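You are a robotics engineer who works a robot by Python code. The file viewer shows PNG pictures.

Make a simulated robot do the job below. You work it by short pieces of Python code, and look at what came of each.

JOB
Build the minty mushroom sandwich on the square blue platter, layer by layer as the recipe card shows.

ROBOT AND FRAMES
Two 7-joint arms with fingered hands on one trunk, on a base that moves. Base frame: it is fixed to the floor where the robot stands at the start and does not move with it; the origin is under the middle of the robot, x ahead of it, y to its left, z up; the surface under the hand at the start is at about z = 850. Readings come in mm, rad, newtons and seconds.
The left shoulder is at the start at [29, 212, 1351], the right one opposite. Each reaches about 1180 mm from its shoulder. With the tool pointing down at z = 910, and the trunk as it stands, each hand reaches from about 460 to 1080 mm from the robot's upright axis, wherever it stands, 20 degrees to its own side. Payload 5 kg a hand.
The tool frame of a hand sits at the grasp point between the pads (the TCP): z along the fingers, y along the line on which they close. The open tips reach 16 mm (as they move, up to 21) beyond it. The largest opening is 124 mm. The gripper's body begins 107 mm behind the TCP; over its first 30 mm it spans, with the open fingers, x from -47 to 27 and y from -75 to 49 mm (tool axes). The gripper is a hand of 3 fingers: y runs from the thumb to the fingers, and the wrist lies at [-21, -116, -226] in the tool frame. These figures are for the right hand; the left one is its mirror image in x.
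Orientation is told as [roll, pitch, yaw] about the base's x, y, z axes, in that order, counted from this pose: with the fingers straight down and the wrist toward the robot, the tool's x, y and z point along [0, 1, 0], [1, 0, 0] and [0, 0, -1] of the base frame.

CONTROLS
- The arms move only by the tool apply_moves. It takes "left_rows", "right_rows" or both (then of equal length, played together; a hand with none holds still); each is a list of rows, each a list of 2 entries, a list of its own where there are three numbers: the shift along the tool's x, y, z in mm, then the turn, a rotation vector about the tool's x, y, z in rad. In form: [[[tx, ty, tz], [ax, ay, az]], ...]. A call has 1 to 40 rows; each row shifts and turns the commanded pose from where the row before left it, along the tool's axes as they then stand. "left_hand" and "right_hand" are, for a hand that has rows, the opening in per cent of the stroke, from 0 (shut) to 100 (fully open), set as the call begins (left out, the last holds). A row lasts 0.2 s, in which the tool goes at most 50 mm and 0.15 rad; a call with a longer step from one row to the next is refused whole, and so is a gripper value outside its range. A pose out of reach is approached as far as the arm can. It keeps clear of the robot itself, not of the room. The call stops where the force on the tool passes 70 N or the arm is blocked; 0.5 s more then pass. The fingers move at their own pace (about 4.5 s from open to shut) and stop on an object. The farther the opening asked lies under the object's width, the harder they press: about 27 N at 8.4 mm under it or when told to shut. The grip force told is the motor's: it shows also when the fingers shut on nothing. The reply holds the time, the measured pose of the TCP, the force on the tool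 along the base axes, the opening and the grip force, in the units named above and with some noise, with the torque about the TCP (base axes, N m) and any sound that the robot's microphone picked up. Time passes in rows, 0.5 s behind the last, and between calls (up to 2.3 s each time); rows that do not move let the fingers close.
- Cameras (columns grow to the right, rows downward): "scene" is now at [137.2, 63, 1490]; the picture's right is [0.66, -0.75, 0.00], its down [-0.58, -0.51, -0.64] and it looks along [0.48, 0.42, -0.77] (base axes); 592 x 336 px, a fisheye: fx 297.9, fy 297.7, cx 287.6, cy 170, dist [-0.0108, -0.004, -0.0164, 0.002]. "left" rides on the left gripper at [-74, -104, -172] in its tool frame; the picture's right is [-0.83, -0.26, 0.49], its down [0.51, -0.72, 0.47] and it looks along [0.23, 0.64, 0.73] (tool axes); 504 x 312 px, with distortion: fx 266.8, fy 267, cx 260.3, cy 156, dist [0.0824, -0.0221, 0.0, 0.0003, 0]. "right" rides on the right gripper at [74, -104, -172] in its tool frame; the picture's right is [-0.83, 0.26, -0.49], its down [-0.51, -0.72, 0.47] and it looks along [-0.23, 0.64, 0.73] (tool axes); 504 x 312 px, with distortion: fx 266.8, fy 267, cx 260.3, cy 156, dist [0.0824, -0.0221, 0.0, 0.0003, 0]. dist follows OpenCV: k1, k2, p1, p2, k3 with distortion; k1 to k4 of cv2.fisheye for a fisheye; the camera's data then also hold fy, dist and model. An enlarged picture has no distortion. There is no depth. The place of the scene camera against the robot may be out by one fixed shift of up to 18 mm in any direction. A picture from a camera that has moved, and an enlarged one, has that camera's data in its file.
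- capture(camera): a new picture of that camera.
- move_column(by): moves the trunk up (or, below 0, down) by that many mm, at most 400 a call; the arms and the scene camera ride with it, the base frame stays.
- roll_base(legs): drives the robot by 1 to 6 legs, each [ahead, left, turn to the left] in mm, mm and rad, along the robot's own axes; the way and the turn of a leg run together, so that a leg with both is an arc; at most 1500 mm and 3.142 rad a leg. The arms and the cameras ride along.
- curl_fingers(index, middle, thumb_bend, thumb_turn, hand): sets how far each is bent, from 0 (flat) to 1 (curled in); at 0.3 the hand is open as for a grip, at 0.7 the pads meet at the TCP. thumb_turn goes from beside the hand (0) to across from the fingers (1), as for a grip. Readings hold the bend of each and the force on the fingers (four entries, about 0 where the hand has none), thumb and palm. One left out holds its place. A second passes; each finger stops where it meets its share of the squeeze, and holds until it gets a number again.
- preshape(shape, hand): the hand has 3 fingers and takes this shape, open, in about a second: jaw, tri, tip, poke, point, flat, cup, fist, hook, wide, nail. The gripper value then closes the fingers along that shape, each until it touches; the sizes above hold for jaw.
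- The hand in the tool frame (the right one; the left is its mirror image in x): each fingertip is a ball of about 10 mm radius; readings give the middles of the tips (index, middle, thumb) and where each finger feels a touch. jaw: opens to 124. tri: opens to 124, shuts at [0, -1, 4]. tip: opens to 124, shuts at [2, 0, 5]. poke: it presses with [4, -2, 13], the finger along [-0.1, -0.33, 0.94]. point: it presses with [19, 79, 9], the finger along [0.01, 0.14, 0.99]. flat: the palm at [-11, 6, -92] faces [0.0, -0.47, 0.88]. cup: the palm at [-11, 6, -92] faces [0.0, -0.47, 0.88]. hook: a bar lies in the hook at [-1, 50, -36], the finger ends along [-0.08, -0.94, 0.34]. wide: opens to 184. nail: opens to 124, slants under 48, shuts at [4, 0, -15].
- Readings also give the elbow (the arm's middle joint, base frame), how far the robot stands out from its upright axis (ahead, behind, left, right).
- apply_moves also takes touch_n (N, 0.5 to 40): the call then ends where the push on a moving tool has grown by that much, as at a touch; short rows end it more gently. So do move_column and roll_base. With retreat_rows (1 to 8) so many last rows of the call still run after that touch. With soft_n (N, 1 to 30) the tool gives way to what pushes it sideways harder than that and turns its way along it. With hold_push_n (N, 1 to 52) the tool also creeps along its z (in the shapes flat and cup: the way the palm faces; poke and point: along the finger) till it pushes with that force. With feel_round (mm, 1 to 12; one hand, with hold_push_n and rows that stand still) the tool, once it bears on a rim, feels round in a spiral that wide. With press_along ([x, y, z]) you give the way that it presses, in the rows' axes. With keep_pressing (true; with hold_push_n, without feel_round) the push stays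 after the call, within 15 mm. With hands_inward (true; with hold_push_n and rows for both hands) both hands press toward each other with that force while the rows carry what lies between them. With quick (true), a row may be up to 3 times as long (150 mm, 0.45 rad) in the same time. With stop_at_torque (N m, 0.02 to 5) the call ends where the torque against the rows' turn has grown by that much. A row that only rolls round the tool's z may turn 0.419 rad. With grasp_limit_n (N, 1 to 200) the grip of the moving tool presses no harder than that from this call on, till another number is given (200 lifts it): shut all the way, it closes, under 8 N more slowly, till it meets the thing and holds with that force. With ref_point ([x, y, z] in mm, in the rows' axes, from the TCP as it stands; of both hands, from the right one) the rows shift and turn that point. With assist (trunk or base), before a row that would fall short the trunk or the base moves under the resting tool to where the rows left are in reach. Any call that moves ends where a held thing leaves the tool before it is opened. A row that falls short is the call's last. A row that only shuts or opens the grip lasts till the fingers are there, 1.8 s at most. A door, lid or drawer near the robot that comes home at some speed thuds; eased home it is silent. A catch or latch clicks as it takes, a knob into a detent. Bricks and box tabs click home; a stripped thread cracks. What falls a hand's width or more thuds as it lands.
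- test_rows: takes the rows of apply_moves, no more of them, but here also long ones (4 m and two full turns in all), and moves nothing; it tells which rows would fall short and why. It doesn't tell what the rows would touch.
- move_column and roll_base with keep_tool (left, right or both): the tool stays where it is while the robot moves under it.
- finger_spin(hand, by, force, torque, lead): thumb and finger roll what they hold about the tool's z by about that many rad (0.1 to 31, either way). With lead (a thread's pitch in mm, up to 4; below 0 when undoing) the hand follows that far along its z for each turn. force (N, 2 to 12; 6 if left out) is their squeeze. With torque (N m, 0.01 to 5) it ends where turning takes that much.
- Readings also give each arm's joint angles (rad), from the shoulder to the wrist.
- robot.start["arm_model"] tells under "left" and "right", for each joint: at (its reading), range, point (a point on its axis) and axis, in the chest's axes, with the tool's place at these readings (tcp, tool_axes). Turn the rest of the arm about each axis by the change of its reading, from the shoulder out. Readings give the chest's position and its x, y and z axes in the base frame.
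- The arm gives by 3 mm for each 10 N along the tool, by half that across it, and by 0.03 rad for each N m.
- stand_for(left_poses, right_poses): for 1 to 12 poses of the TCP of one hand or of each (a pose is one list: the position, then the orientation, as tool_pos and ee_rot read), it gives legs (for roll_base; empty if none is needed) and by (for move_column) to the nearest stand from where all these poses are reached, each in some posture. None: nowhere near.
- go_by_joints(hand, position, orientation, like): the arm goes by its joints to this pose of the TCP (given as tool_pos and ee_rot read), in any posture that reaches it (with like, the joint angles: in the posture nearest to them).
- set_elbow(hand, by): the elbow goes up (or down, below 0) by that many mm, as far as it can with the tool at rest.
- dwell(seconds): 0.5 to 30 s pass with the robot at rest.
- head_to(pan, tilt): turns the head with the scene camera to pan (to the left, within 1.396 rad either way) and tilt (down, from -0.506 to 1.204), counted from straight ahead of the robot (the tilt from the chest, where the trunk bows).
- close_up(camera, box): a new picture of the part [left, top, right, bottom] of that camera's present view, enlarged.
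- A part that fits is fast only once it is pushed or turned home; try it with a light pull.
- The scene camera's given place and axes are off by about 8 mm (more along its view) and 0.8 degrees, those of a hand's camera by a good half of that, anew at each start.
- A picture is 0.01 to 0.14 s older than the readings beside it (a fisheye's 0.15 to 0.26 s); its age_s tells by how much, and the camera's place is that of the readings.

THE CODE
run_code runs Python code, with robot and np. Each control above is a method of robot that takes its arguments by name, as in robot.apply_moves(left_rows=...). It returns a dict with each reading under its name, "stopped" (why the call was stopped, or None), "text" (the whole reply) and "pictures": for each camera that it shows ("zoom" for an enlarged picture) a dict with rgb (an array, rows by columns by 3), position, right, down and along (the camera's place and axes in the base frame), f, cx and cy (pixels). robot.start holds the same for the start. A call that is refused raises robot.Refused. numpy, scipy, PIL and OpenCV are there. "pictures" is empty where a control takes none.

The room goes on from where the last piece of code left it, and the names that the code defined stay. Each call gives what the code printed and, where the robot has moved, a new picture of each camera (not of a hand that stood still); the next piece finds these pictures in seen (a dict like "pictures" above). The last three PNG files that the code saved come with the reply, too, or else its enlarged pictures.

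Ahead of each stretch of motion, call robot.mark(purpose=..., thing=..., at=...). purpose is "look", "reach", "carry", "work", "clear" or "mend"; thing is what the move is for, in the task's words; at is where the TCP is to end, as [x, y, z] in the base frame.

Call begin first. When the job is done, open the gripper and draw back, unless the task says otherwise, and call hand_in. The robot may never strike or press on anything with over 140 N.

Request:
begin()

```text
The code runs in /workdir/runs/start0.
t: 0.0
left_tool_pos: [438.2, 645.0, 1102.6]
left_ee_rot: [0.0, 0.001, -0.001]
left_force: [-0.8, -0.3, 0.1]
left_ft_torque: [0.03, 0.01, -0.02]
left_gripper_width: 123.5
left_grasp_force: 0.0
left_shape: jaw
left_bend: [0.3, 0.3, 0.3, 0.97]
left_finger forces: [0.0, 0.1, 0.0, 0.1, 0.0, 0.0]
left_fingertips: [[-9.3, 70.4, 4.4], [15.6, 71.0, 4.8], [0.5, -72.1, 1.8]]
left_joint angles: [0.112, 0.778, 0.848, 2.044, 1.049, -1.731, -0.157]
left_elbow: [11.2, 567.5, 1029.3]
right_tool_pos: [690.3, 77.2, 1169.8]
right_ee_rot: [0.001, 0.001, 0.001]
right_force: [0.2, -0.1, 0.4]
right_ft_torque: [0.02, -0.01, 0.0]
right_gripper_width: 123.8
right_grasp_force: 0.1
right_shape: jaw
right_bend: [0.3, 0.3, 0.3, 0.97]
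right_finger forces: [0.0, 0.1, 0.0, 0.0, 0.0, 0.1]
right_fingertips: [[8.6, 70.6, 4.0], [-16.0, 71.3, 4.2], [-0.3, -72.2, 2.4]]
right_joint angles: [1.662, 0.398, -1.307, 1.859, 0.855, -1.677, 1.321]
right_elbow: [480.4, -367.1, 1297.2]
trunk travel left (down, up): [-534.0, 29.0]
robot x, y, heading: [-2.8, -2.6, 0.002]
stands out: [785.0, 260.0, 729.0, 444.0]
chest position: [9.5, 0.2, 1355.5]
chest axes: [[0.9723, 0.0, -0.2339], [0.0, 1.0, 0.0], [0.2339, 0.0, 0.9723]]
head pan, tilt: [0.726, 0.88]
at 0 s; pictures: scene, right, left
```

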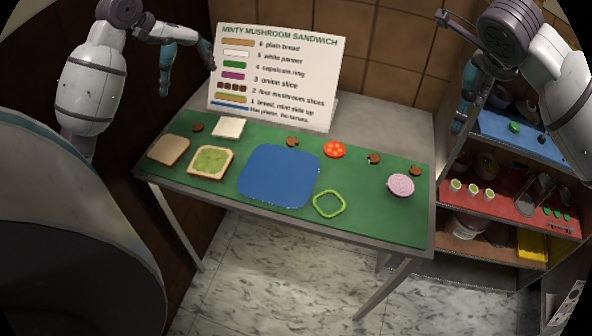

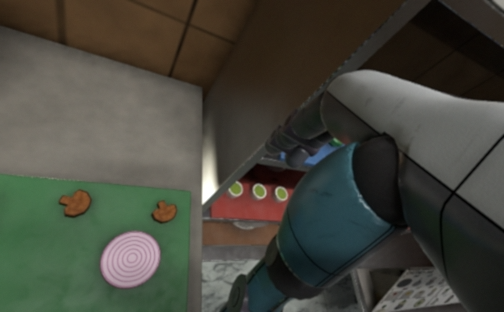

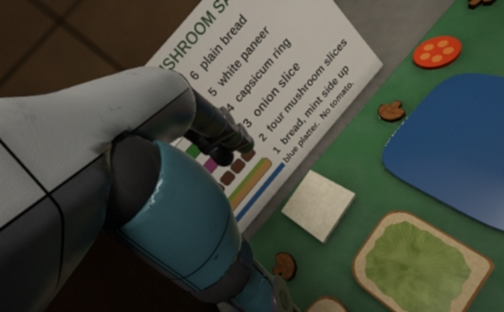

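```python
from PIL import Image
import cv2
print(robot.start.keys())
for k,p in robot.start['pictures'].items():
    print(k,{a:b for a,b in p.items() if a!='rgb'})
print(robot.start['arm_model'])
z1=robot.close_up(camera='scene',box=[195,15,355,135])
z2=robot.close_up(camera='scene',box=[130,100,290,215])
z3=robot.close_up(camera='scene',box=[270,120,440,245])
for z in (z1,z2,z3):
    p=z['pictures']['zoom'];print({a:b for a,b in p.items() if a!='rgb'},p['rgb'].shape)
```

```text
dict_keys(['stopped', 'text', 't', 'left_tool_pos', 'left_ee_rot', 'left_force', 'left_ft_torque', 'left_gripper_width', 'left_grasp_force', 'left_shape', 'left_bend', 'left_finger forces', 'left_fingertips', 'left_joint angles', 'left_elbow', 'right_tool_pos', 'right_ee_rot', 'right_force', 'right_ft_torque', 'right_gripper_width', 'right_grasp_force', 'right_shape', 'right_bend', 'right_finger forces', 'right_fingertips', 'right_joint angles', 'right_elbow', 'trunk travel left (down, up)', 'robot x, y, heading', 'stands out', 'chest position', 'chest axes', 'head pan, tilt', 'pictures', 'arm_model'])
scene {'position': array([ 137.2,   63. , 1490. ]), 'right': array([ 0.6642, -0.7475,  0.    ]), 'down': array([-0.576 , -0.5117, -0.6375]), 'along': array([ 0.4765,  0.4234, -0.7705]), 'f': 297.9, 'cx': 287.6, 'cy': 170.0, 'fy': 297.7, 'dist': array([-0.0108, -0.004 , -0.0164,  0.002 ]), 'model': 'fisheye', 'age_s': 0.197}
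right {'position': array([ 584.3,  149.4, 1341.3]), 'right': array([ 0.2627, -0.8301,  0.4919]), 'down': array([-0.7207, -0.5079, -0.4719]), 'along': array([ 0.6416, -0.2306, -0.7316]), 'f': 266.8, 'cx': 260.3, 'cy': 156.0, 'fy': 267.0, 'dist': array([ 0.0824, -0.0221,  0.    ,  0.0003,  0.    ]), 'model': 'radial', 'age_s': 0.027}
left {'position': array([ 333.3,  572.1, 1274.7]), 'right': array([-0.2611, -0.8302, -0.4925]), 'down': array([-0.7218,  0.5067, -0.4715]), 'along': array([ 0.641 ,  0.2324, -0.7316]), 'f': 266.8, 'cx': 260.3, 'cy': 156.0, 'fy': 267.0, 'dist': array([ 0.0824, -0.0221,  0.    ,  0.0003,  0.    ]), 'model': 'radial', 'age_s': 0.029}
{'left': {'at': [0.11118, 0.77842, 0.84806, 2.04326, 1.04877, -1.73067, -0.15795], 'range': [[-1.15192, 2.96706], [-0.40143, 2.56563], [-2.56563, 2.56563], [0.03491, 2.51327], [-2.86234, 2.86234], [-2.00713, 2.00713], [-3.00197, 3.00197]], 'point': [[20.0, 127.9, 0.0], [20.0, 211.7, 0.0], [31.3, 312.5, -101.6], [79.3, 566.8, -317.1], [161.9, 620.0, -209.3], [311.2, 666.8, 46.9], [353.7, 666.8, 12.0]], 'axis': [[0.0, -1.0, 0.0], [0.9938, 0.0, 0.111], [-0.0791, -0.7022, 0.7076], [0.7969, -0.471, -0.3784], [-0.4973, -0.1558, -0.8535], [0.1, -0.9875, 0.122], [-0.7716, 0.0005, 0.6361]], 'slides': [False, False, False, False, False, False, False], 'tcp': [476.5, 645.3, -145.3], 'tool_axes': [[0.0001, 1.0, -0.0007], [0.9724, 0.0001, 0.2335], [0.2335, -0.0007, -0.9724]]}, 'right': {'at': [1.66086, 0.39846, -1.30673, 1.85878, 0.85539, -1.67796, 1.32104], 'range': [[-1.15192, 2.96706], [-0.40143, 2.56563], [-2.56563, 2.56563], [0.03491, 2.51327], [-2.86234, 2.86234], [-2.00713, 2.00713], [-3.00197, 3.00197]], 'point': [[20.0, -128.0, 0.0], [20.0, -211.7, 0.0], [151.7, -267.4, 11.9], [471.7, -365.4, 50.2], [517.4, -233.6, 92.5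], [539.7, 55.7, 170.0], [582.2, 55.6, 135.0]], 'axis': [[0.0, -1.0, 0.0], [0.09, 0.0, -0.9959], [0.9179, -0.3881, 0.083], [-0.1878, -0.2405, 0.9523], [0.0745, 0.9633, 0.258], [0.6161, -0.2479, 0.7476], [0.7717, -0.0004, -0.636]], 'slides': [False, False, False, False, False, False, False], 'tcp': [705.0, 76.9, -22.2], 'tool_axes': [[0.0007, 1.0, 0.0003], [0.9724, -0.0008, 0.2335], [0.2335, 0.0001, -0.9724]]}}
{'position': array([ 137.2,   63. , 1490. ]), 'right': array([ 0.6642, -0.7475,  0.    ]), 'down': array([-0.576 , -0.5117, -0.6375]), 'along': array([ 0.4765,  0.4234, -0.7705]), 'f': 964.8, 'cx': 345.4, 'cy': 642.0, 'age_s': 0.197} (592, 592, 3)
{'position': array([ 137.2,   63. , 1490. ]), 'right': array([ 0.6642, -0.7475,  0.    ]), 'down': array([-0.576 , -0.5117, -0.6375]), 'along': array([ 0.4765,  0.4234, -0.7705]), 'f': 971.9, 'cx': 583.9, 'cy': 343.3, 'age_s': 0.197} (592, 592, 3)
{'position': array([ 137.2,   63. , 1490. ]), 'right': array([ 0.6642, -0.7475,  0.    ]), 'down': array([-0.576 , -0.5117, -0.6375]), 'along': array([ 0.4765,  0.4234, -0.7705]), 'f': 926.0, 'cx': 55.7, 'cy': 250.5, 'age_s': 0.197} (592, 592, 3)
at 0 s; pictures: 002_zoom.png, 003_zoom.png, 004_zoom.png
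```

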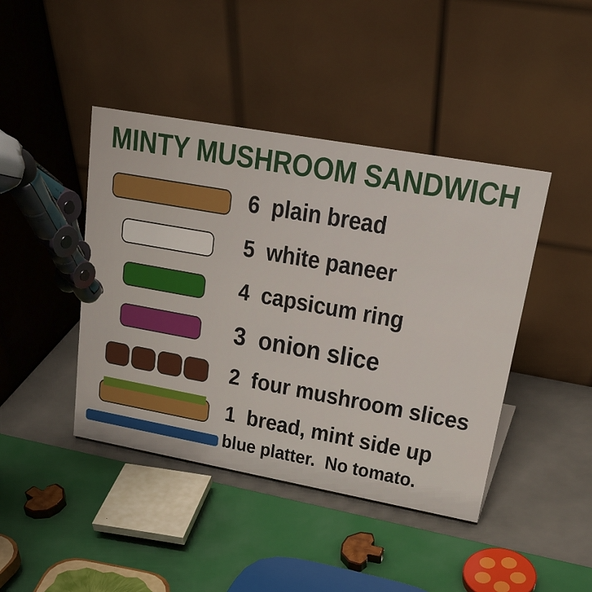

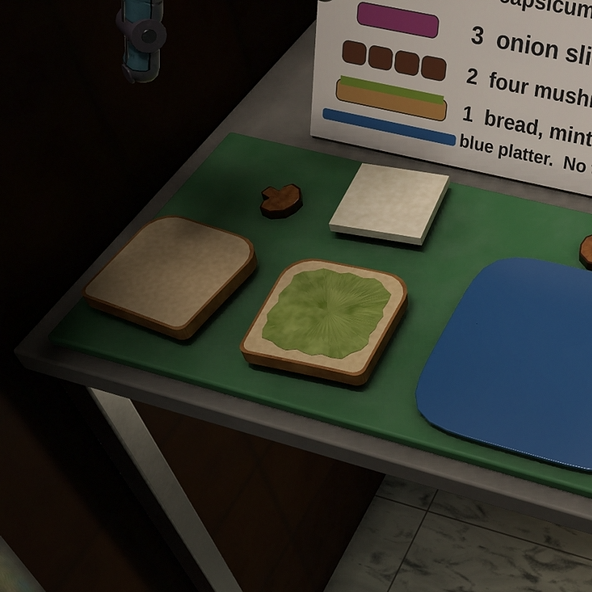

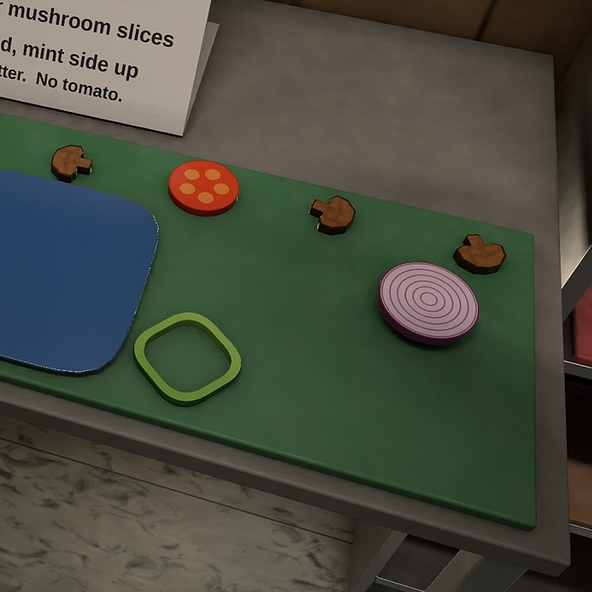

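```python
from scipy.spatial.transform import Rotation as Rot
def proj(p,P):
    P=np.asarray(P,float); d=P-p['position']
    x=d@p['right']; y=d@p['down']; z=d@p['along']
    a=x/z;b=y/z
    m=p.get('model'); fy=p.get('fy',p['f'])
    if m=='fisheye':
        r=np.hypot(a,b)+1e-12; th=np.arctan(r);k=p['dist']
        td=th*(1+k[0]*th**2+k[1]*th**4+k[2]*th**6+k[3]*th**8); a=a*td/r;b=b*td/r
    elif m=='radial':
        k1,k2,p1,p2,k3=p['dist']; r2=a*a+b*b; r2c=np.minimum(r2,2.5); s=1+k1*r2c+k2*r2c**2+k3*r2c**3
        a,b=a*s+2*p1*a*b+p2*(r2+2*a*a), b*s+p1*(r2+2*b*b)+2*p2*a*b
    u=p['cx']+p['f']*a; v=p['cy']+fy*b
    u=np.where(z>0,u,-1e4)
    return np.stack([u,v],-1)
def ray(p,uv):
    uv=np.asarray(uv,float).reshape(-1,1,2); fy=p.get('fy',p['f'])
    K=np.array([[p['f'],0,p['cx']],[0,fy,p['cy']],[0,0,1.]])
    m=p.get('model')
    if m=='fisheye': n=cv2.fisheye.undistortPoints(uv,K,np.array(p['dist'],float))
    elif m=='radial': n=cv2.undistortPoints(uv,K,np.array(p['dist'],float))
    else: n=(uv-[p['cx'],p['cy']])/[p['f'],fy]
    n=n.reshape(-1,2)
    d=n[:,:1]*p['right']+n[:,1:]*p['down']+p['along']
    return d/np.linalg.norm(d,axis=1,keepdims=True)
def onz(p,uv,z):
    d=ray(p,uv); t=(z-p['position'][2])/d[:,2]
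    return (p['position']+d*t[:,None]).squeeze()
def tri(obs):
    A=np.zeros((3,3));b=np.zeros(3)
    for p,uv in obs:
        d=ray(p,uv)[0];M=np.eye(3)-np.outer(d,d);A+=M;b+=M@p['position']
    X=np.linalg.solve(A,b)
    res=[np.linalg.norm(np.cross(X-p['position'],ray(p,uv)[0])) for p,uv in obs]
    return X,res
def ortho(p,z,x0,x1,y0,y1,s=2,grid=50,gain=1.0):
    # picture up = +x, picture left = +y
    xs=x1-np.arange(int((x1-x0)*s))/s; ys=y1-np.arange(int((y1-y0)*s))/s
    X,Y=np.meshgrid(xs,ys,indexing='ij')
    uv=proj(p,np.stack([X,Y,np.full_like(X,z)],-1)).astype(np.float32)
    im=cv2.remap(p['rgb'],uv[...,0],uv[...,1],cv2.INTER_CUBIC)
    im=np.clip(im*gain,0,255).astype(np.uint8)
    if grid:
        ov=im.copy()
        for x in range(int(np.ceil(x0/grid)*grid),int(x1),grid):
            r=int((x1-x)*s);cv2.line(ov,(0,r),(im.shape[1],r),(255,255,255),1)
        for y in range(int(np.ceil(y0/grid)*grid),int(y1),grid):
            c=int((y1-y)*s);cv2.line(ov,(c,0),(c,im.shape[0]),(255,255,255),1)
        im=cv2.addWeighted(ov,0.25,im,0.75,0)
        for x in range(int(np.ceil(x0/grid)*grid),int(x1),grid):
            r=int((x1-x)*s);cv2.putText(im,str(x),(2,r-2),0,0.4,(255,255,0),1)
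        for y in range(int(np.ceil(y0/grid)*grid),int(y1),grid):
            c=int((y1-y)*s);cv2.putText(im,str(y),(c+2,12),0,0.4,(255,255,0),1)
    return im
def save(im,n): Image.fromarray(im).save(n)
S0=robot.start['pictures']
save(ortho(S0['scene'],855,150,1100,-150,1000,1,gain=1.5),'o_scene.png')
save(ortho(S0['left'],855,150,1100,-150,1000,1,gain=1.5),'o_left.png')
save(ortho(S0['right'],855,150,1100,-150,1000,1,gain=1.5),'o_right.png')
```

```text
at 0 s; pictures: o_scene.png, o_left.png, o_right.png
```

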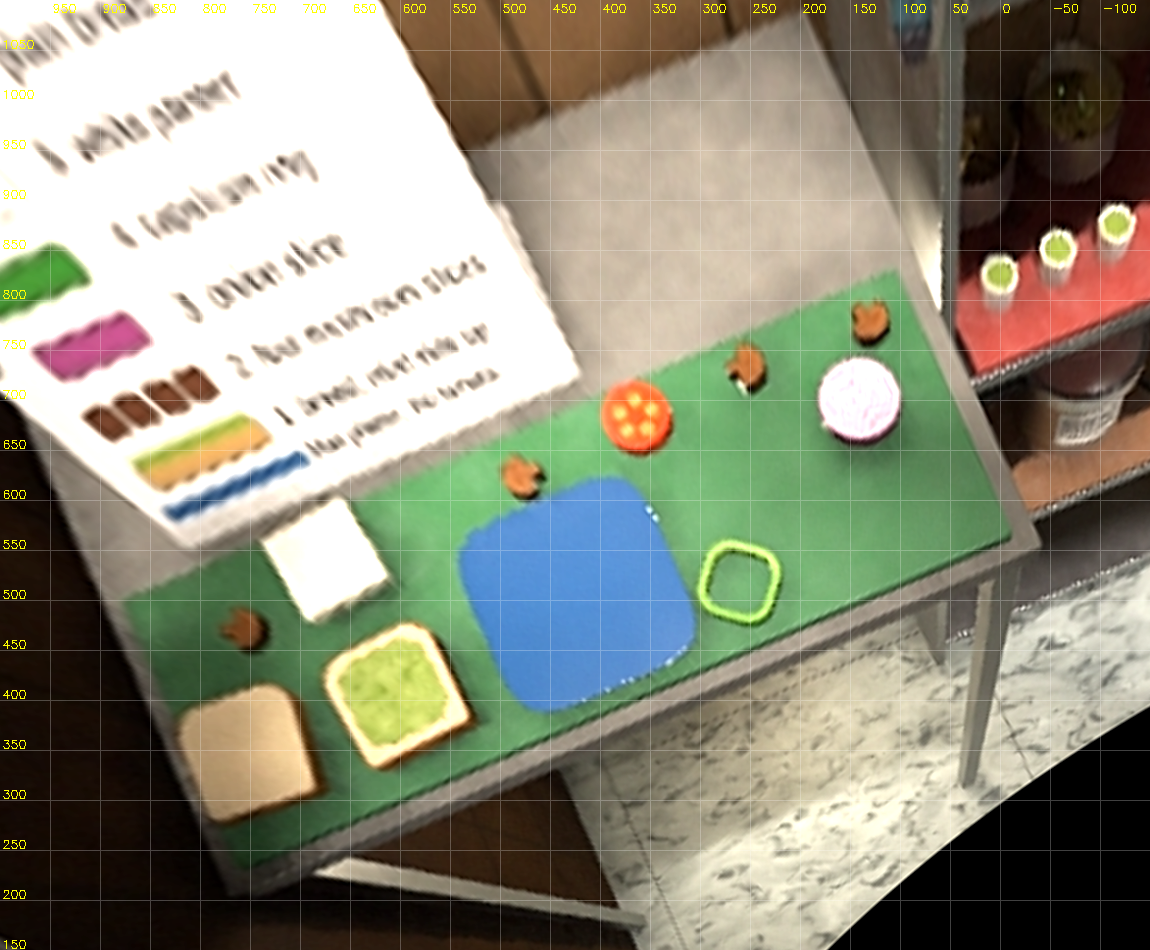

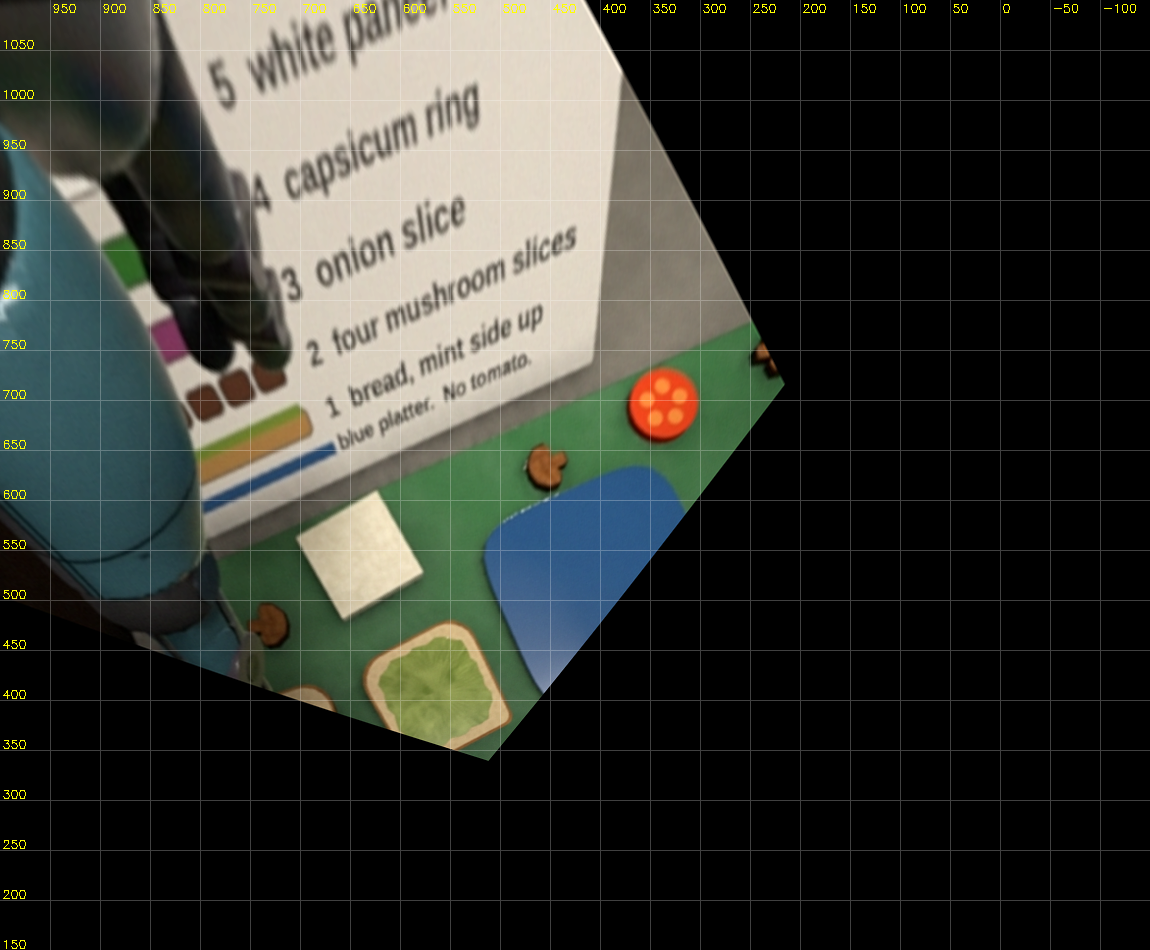

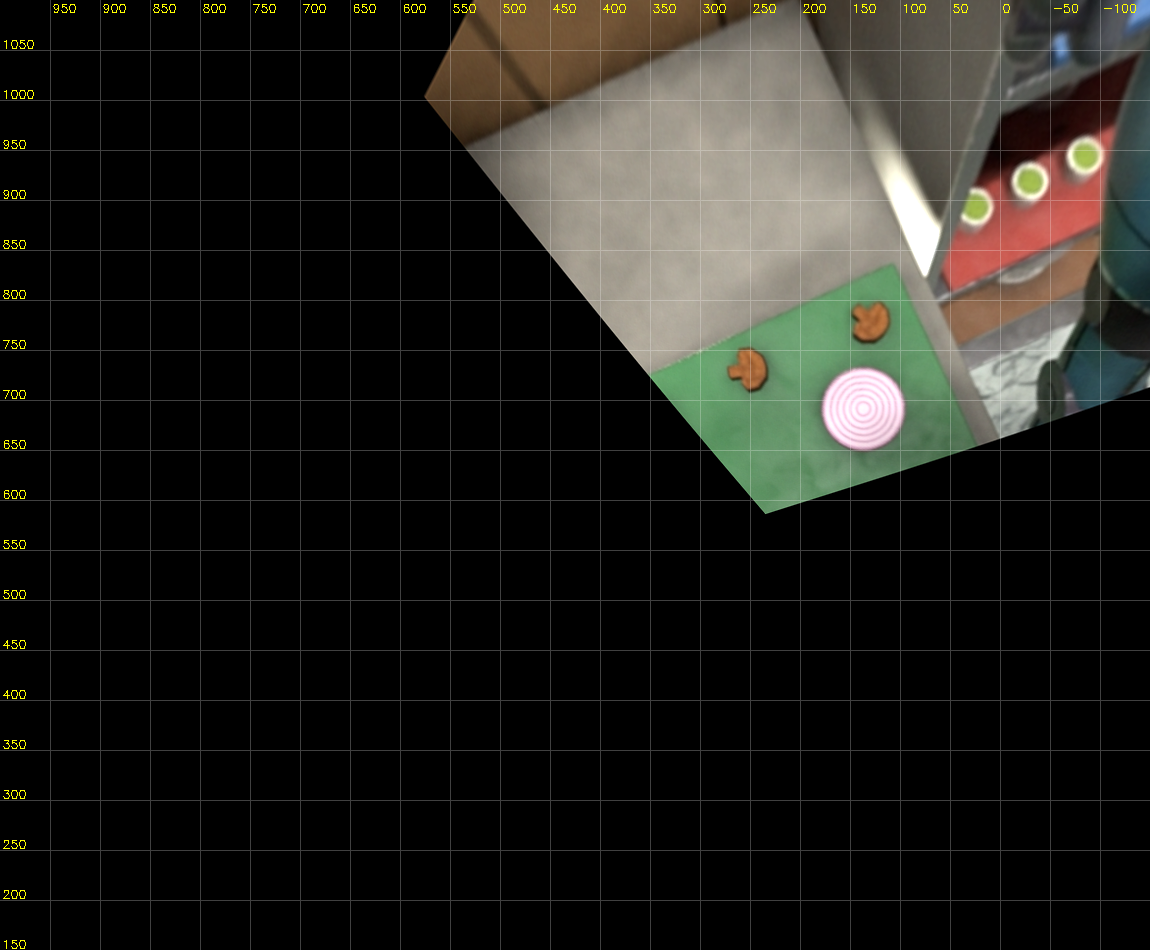

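```python
def mosaic(cam,W,H,boxes):
    out=[]
    for b in boxes:
        out.append(robot.close_up(camera=cam,box=[int(v) for v in b])['pictures']['zoom'])
    return out
def zoom_at(cam,p,P,half):
    u,v=proj(p,P);H,W=p['rgb'].shape[:2]
    u=np.clip(u,half,W-half);v=np.clip(v,half,H-half)
    return robot.close_up(camera=cam,box=[int(u-half),int(v-half),int(u+half),int(v+half)])['pictures']['zoom']
def ortho_multi(ps,z,x0,x1,y0,y1,s=2,grid=50,gain=1.0):
    xs=x1-np.arange(int((x1-x0)*s))/s; ys=y1-np.arange(int((y1-y0)*s))/s
    X,Y=np.meshgrid(xs,ys,indexing='ij');P=np.stack([X,Y,np.full_like(X,z)],-1)
    best=np.zeros(X.shape);im=np.zeros(X.shape+(3,),np.uint8)
    for p in ps:
        uv=proj(p,P).astype(np.float32);H,W=p['rgb'].shape[:2]
        w=np.minimum(np.minimum(uv[...,0],W-1-uv[...,0]),np.minimum(uv[...,1],H-1-uv[...,1]))
        i=cv2.remap(p['rgb'],uv[...,0],uv[...,1],cv2.INTER_CUBIC)
        m=w>best; im[m]=i[m];best[m]=w[m]
    im=np.clip(im*gain,0,255).astype(np.uint8)
    if grid:
        ov=im.copy()
        gx=range(int(np.ceil(x0/grid)*grid),int(x1),grid);gy=range(int(np.ceil(y0/grid)*grid),int(y1),grid)
        for x in gx: r=int(round((x1-x)*s));cv2.line(ov,(0,r),(im.shape[1],r),(255,255,255),1)
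        for y in gy: c=int(round((y1-y)*s));cv2.line(ov,(c,0),(c,im.shape[0]),(255,255,255),1)
        im=cv2.addWeighted(ov,0.2,im,0.8,0)
        for x in gx: r=int((x1-x)*s);cv2.putText(im,str(x),(2,r-2),0,0.4,(255,255,0),1)
        for y in gy: c=int((y1-y)*s);cv2.putText(im,str(y),(c+2,12),0,0.4,(255,255,0),1)
    return im
pts=[(350,750),(410,600),(540,670),(500,430),(620,470),(690,360),(730,250),(740,130),(520,260),(580,60),(470,800),(400,400)]
ZS=[zoom_at('scene',S0['scene'],[x,y,855],50) for x,y in pts]
ZL=mosaic('left',0,0,[[250,160,400,310],[350,160,504,312],[350,0,504,160],[250,20,400,170]])
ZR=mosaic('right',0,0,[[0,160,140,300],[80,170,220,310]])
print([p['f'] for p in ZS+ZL+ZR])
save(ortho_multi(ZS,865,200,850,-50,900,1.5,gain=1.6),'o_scene.png')
save(ortho_multi(ZL,865,200,850,-50,900,1.5,gain=1.5),'o_left.png')
save(ortho_multi(ZR,865,200,850,-50,900,1.5,gain=1.3),'o_right.png')
```

```text
[1408.4, 1594.7, 1608.3, 1717.7, 1704.3, 1661.2, 1562.5, 1414.5, 1663.3, 1340.8, 1455.2, 1678.2, 569.8, 566.1, 537.6, 565.9, 615.2, 610.6]
at 0 s; pictures: o_scene.png, o_left.png, o_right.png
```

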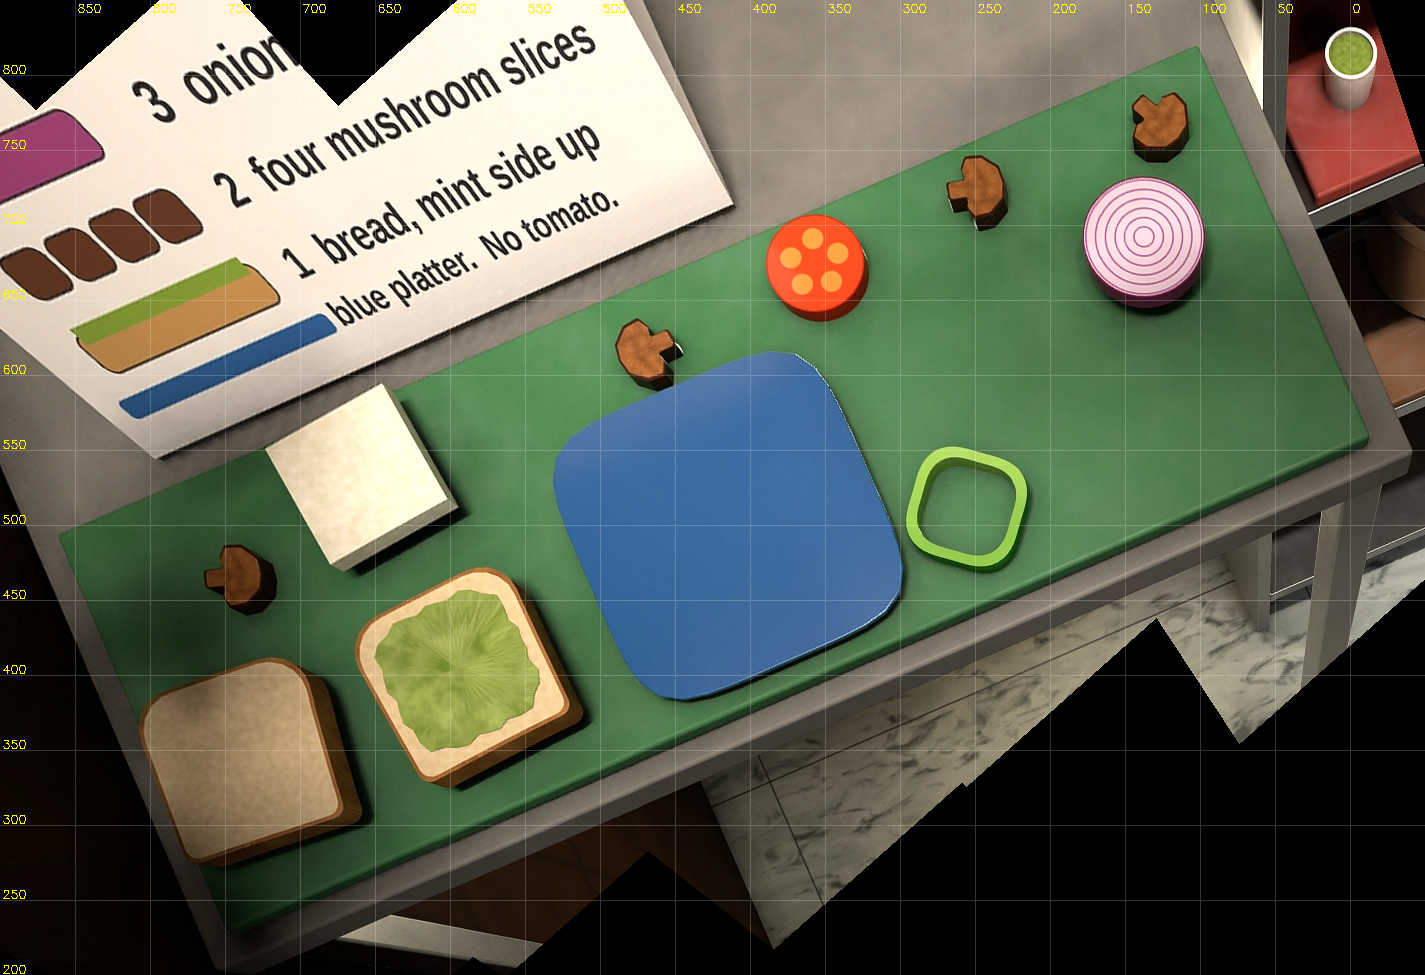

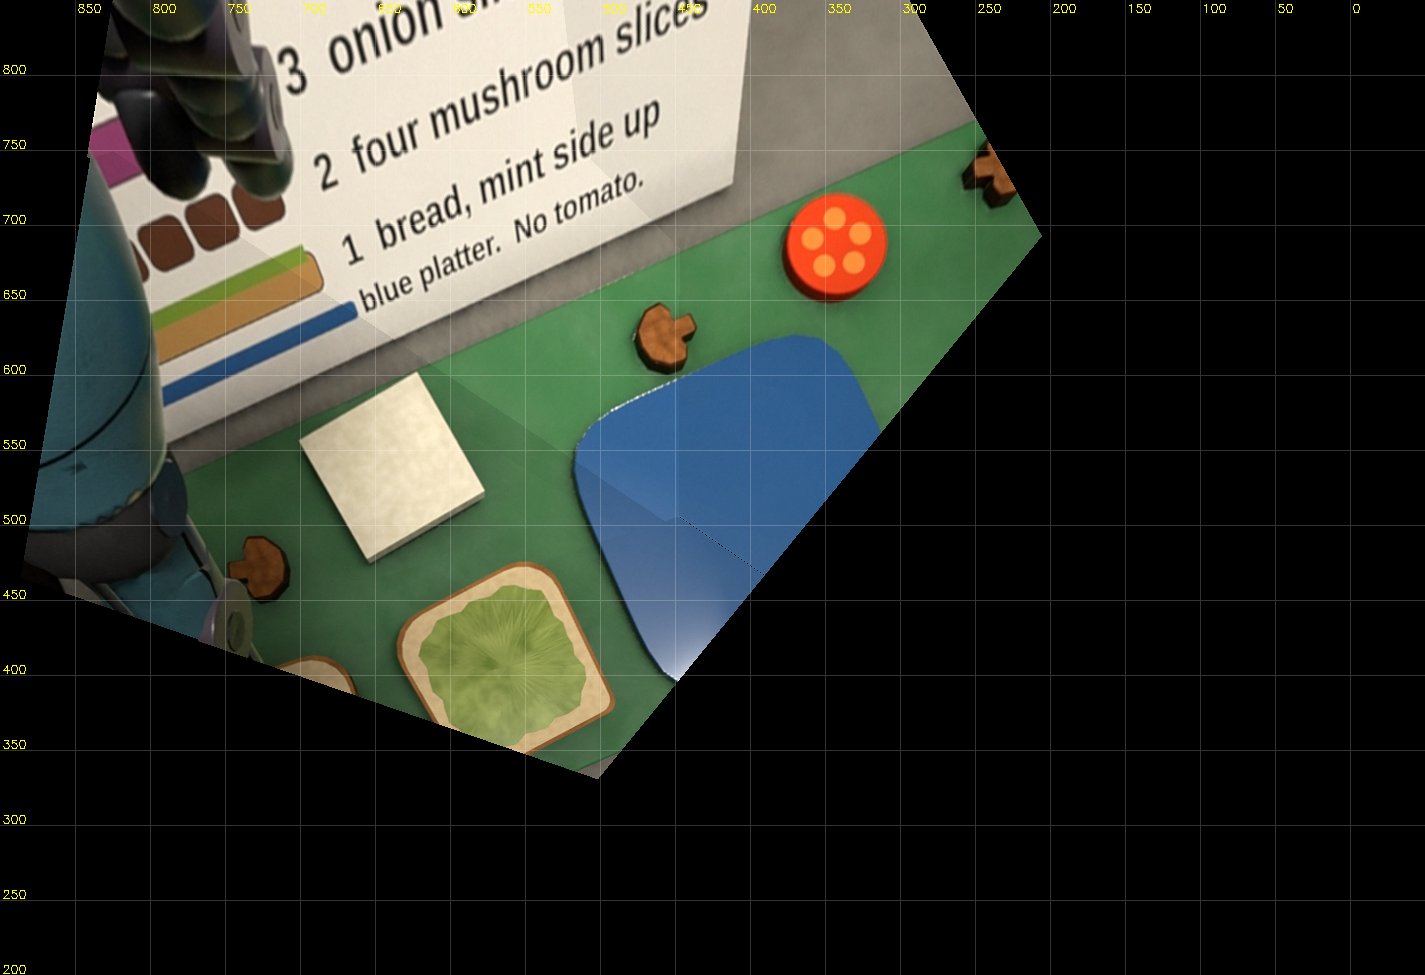

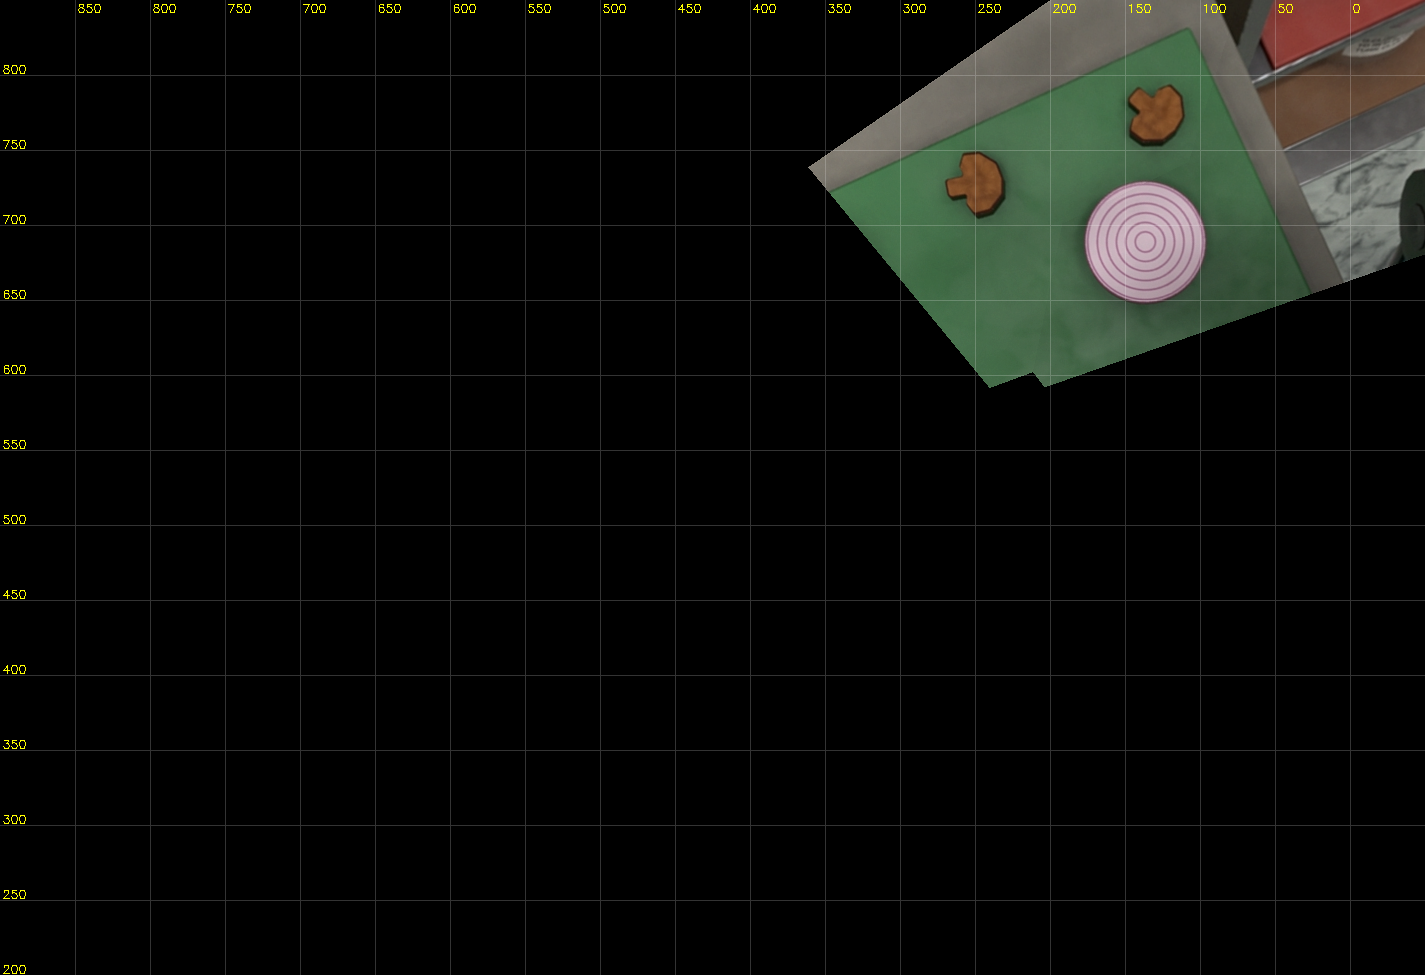

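```python
from scipy.optimize import least_squares
def o2w(c,r): return np.array([850-r/1.5,900-c/1.5,865.])
cor={'pA':dict(scene=(265,449),left=(300,441)),'pB':dict(scene=(381,384),left=(417,372)),'pC':dict(scene=(448,499),left=(484,490)),'pD':dict(scene=(331,564),left=(368,558)),
't1':dict(scene=(812,238),left=(834,218)),'t2':dict(scene=(838,253),left=(860,233)),'t3':dict(scene=(831,281),left=(853,262)),'t4':dict(scene=(802,284),left=(824,265)),'t5':dict(scene=(790,258),left=(812,238)),
'card':dict(scene=(734,205),left=(732,184)),'m2':dict(scene=(667,328),left=(692,313)),'mb':dict(scene=(569,708),left=(614,704)),'m1':dict(scene=(205,571),left=(229,561)),
'on':dict(scene=(1143,236),right=(1145,241)),'bc':dict(scene=(1197,46),right=(1189,28)),'m3':dict(scene=(947,182),right=(946,179),left=(968,156)),'m4':dict(scene=(1142,94),right=(1139,87))}
cams=['scene','left','right'];names=list(cor)
hrel={'p':9,'t':8,'c':-8,'m':9,'o':10,'b':0}
def res(v):
    out=[];C=v[:18].reshape(3,6);Ps=v[19:].reshape(-1,3);zb=v[18]
    for i,c in enumerate(cams):
        out+=list(C[i,:3]/(9 if i==0 else 3))+list(C[i,3:]/(0.009 if i==0 else 0.005))
    for n,P in zip(names,Ps):
        for c,uv in cor[n].items():
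            i=cams.index(c);d=o2w(*uv)-S0[c]['position'];d/=np.linalg.norm(d)
            d=Rot.from_rotvec(C[i,3:]).apply(d)
            out+=list(np.cross(P-S0[c]['position']-C[i,:3],d)/0.7)
        out.append((P[2]-zb-hrel[n[0]])/2)
    return np.array(out)
v0=np.r_[np.zeros(18),855,np.concatenate([o2w(*cor[n]['scene']) for n in names])]
r=least_squares(res,v0);v=r.x
np.set_printoptions(precision=3,suppress=True,linewidth=160)
print(v[:18].reshape(3,6),v[18],r.cost, np.sqrt(np.diag(np.linalg.inv(r.jac.T@r.jac)))[:19])
for n,P in zip(names,v[19:].reshape(-1,3)):print(n,P.round(1))
CAL0=v[:18].reshape(3,6)
a=zoom_at('scene',S0['scene'],[400,590,865],32);b=zoom_at('scene',S0['scene'],[500,290,865],32);c=zoom_at('scene',S0['scene'],[720,150,865],32)
```

```text
[[  6.095   0.596 -15.156  -0.005  -0.023   0.011]
 [ -0.934  -0.379  -0.157  -0.007  -0.     -0.001]
 [  0.257   0.312   1.841   0.     -0.001  -0.003]] 878.5345075013474 29.214248754345906 [4.682 4.952 4.463 0.004 0.005 0.004 2.554 2.832 2.589 0.004 0.004 0.004 2.646 2.719 2.604 0.005 0.005 0.004 5.033]
pA [541.2 688.9 890.1]
pB [583.1 615.9 891.6]
pC [511.2 573.9 889.5]
pD [468.9 646.6 888.9]
t1 [686.4 350.8 885.7]
t2 [677.1 334.1 885.5]
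t3 [658.9 338.4 885.2]
t4 [656.9 356.9 885.2]
t5 [673.6 364.8 885.5]
card [722.1 409.8 870.4]
m2 [625.5 441.5 886.3]
mb [377.6 492.8 891.1]
m1 [468.2 735.  882.5]
on [684.9 137.7 891.4]
bc [826.4 107.1 877.3]
m3 [725.8 265.1 885.4]
m4 [783.8 140.7 886.6]
at 0 s; pictures: 023_zoom.png, 024_zoom.png, 025_zoom.png
```

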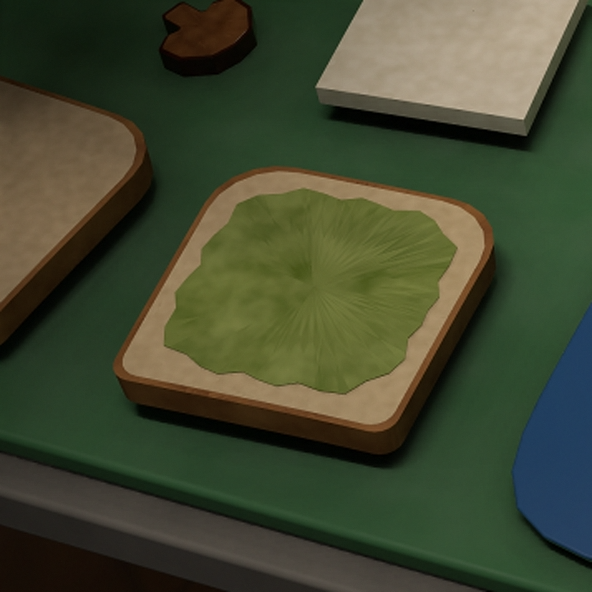

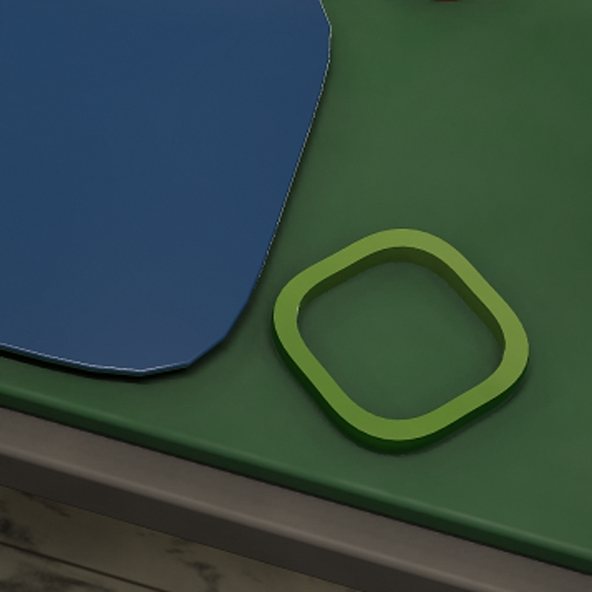

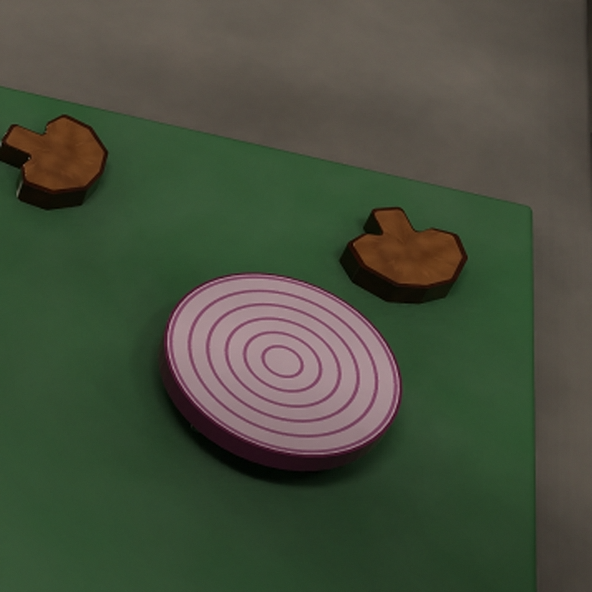

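```python
def res(v):
    out=[];C=v[:18].reshape(3,6);Ps=v[19:].reshape(-1,3);zb=v[18]
    for i,c in enumerate(cams):
        out+=list(C[i,:3]/(9 if i==0 else 3))+list(C[i,3:]/(0.009 if i==0 else 0.005))
    hh={'pA':12,'pB':12,'pC':12,'pD':12,'card':-7,'mb':16,'on':13,'bc':0}
    for n,P in zip(names,Ps):
        for c,uv in cor[n].items():
            i=cams.index(c);d=o2w(*uv)-S0[c]['position'];d/=np.linalg.norm(d)
            d=Rot.from_rotvec(C[i,3:]).apply(d)
            out+=list(np.cross(P-S0[c]['position']-C[i,:3],d)/0.7)
        out.append((P[2]-zb-hh.get(n,7))/1.5)
    return np.array(out)
r=least_squares(res,v0);v=r.x
print(v[:18].reshape(3,6),v[18],r.cost)
for n,P in zip(names,v[19:].reshape(-1,3)):print(n,P.round(1))
CAL0=v[:18].reshape(3,6)
def fixw(p,C):
    q=dict(p);R=Rot.from_rotvec(C[3:]);q['position']=p['position']+C[:3]
    for k in('right','down','along'):q[k]=R.apply(p[k])
    return q
save(ortho(fixw(S0['scene'],CAL0[0]),0,-400,1400,-800,1300,0.5,grid=200,gain=2.5),'floor.png')
save(ortho_multi([fixw(p,CAL0[0]) for p in ZS],v[18]+16,250,650,400,850,2.5,grid=25,gain=1.5),'o_scene.png')
im=cv2.resize(S0['scene']['rgb'],None,fx=2.4,fy=2.4,interpolation=cv2.INTER_CUBIC)
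save((255*(im/255.)**0.55).astype(np.uint8),'big.png')
R0=np.array([[0,1,0],[1,0,0],[0,0,-1.]])
def Rm(e): return Rot.from_euler('xyz',e).as_matrix()@R0
R=Rm(robot.start['left_ee_rot']);p=np.array(robot.start['left_tool_pos'])
t=robot.test_rows(left_rows=[[list(R.T@(np.array([408,563,880])-p)),[0,0,-0.47]]])
print(t)
print(robot.stand_for(left_poses=[[408,563,880,0,0,.47],[350,712,880,0,0,.31],[526,631,880,0,0,.52],[467,720,870,0,0,0],[467,720,870,0,0,1.57],[503,400,890,0,0,.41],[503,400,890,0,0,-.38],[503,400,890,0,0,1.2],[617,460,870,0,0,.5]],right_poses=[[724,250,870,0,0,.1],[768,130,870,0,0,.7],[686,137,880,0,0,.4],[512,250,880,0,0,.5],[503,400,890,0,0,1.2],[503,400,890,0,0,.4]]))
```

```text
[[  7.084   2.185 -10.998  -0.007  -0.017   0.009]
 [ -0.989  -0.396  -0.507  -0.005   0.002   0.   ]
 [  0.202   0.153   1.729   0.     -0.     -0.005]] 875.7855047489588 16.089311923124274
pA [540.7 690.4 888.9]
pB [582.9 617.3 889.9]
pC [510.5 575.1 888.6]
pD [468.  647.7 888.4]
t1 [687.3 351.7 882.7]
t2 [677.9 334.9 882.5]
t3 [659.6 339.2 882.4]
t4 [657.5 357.8 882.4]
t5 [674.3 365.7 882.5]
card [722.6 410.9 867.8]
m2 [626.1 442.7 883.4]
mb [376.5 493.8 892.1]
m1 [467.8 737.1 880.6]
on [684.9 137.5 889.9]
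bc [827.2 106.5 874.7]
m3 [726.9 265.6 882. ]
m4 [785.4 140.4 882.7]
{'stopped': None, 'text': 'every row is in reach\nleft fingertips at the last pose, as now bent (base frame): [[476.0, 587.0, 876.0], [464.0, 610.0, 875.0], [344.0, 531.0, 879.0]]', 'every row is in reach': '', 'left fingertips at the last pose, as now bent (base frame)': [[476.0, 587.0, 876.0], [464.0, 610.0, 875.0], [344.0, 531.0, 879.0]], 'pictures': {}}
{'stopped': None, 'text': 'legs: []\nby: -100.0', 'legs': [], 'by': -100.0, 'pictures': {}}
at 0 s; pictures: scene, floor.png, o_scene.png, big.png
```

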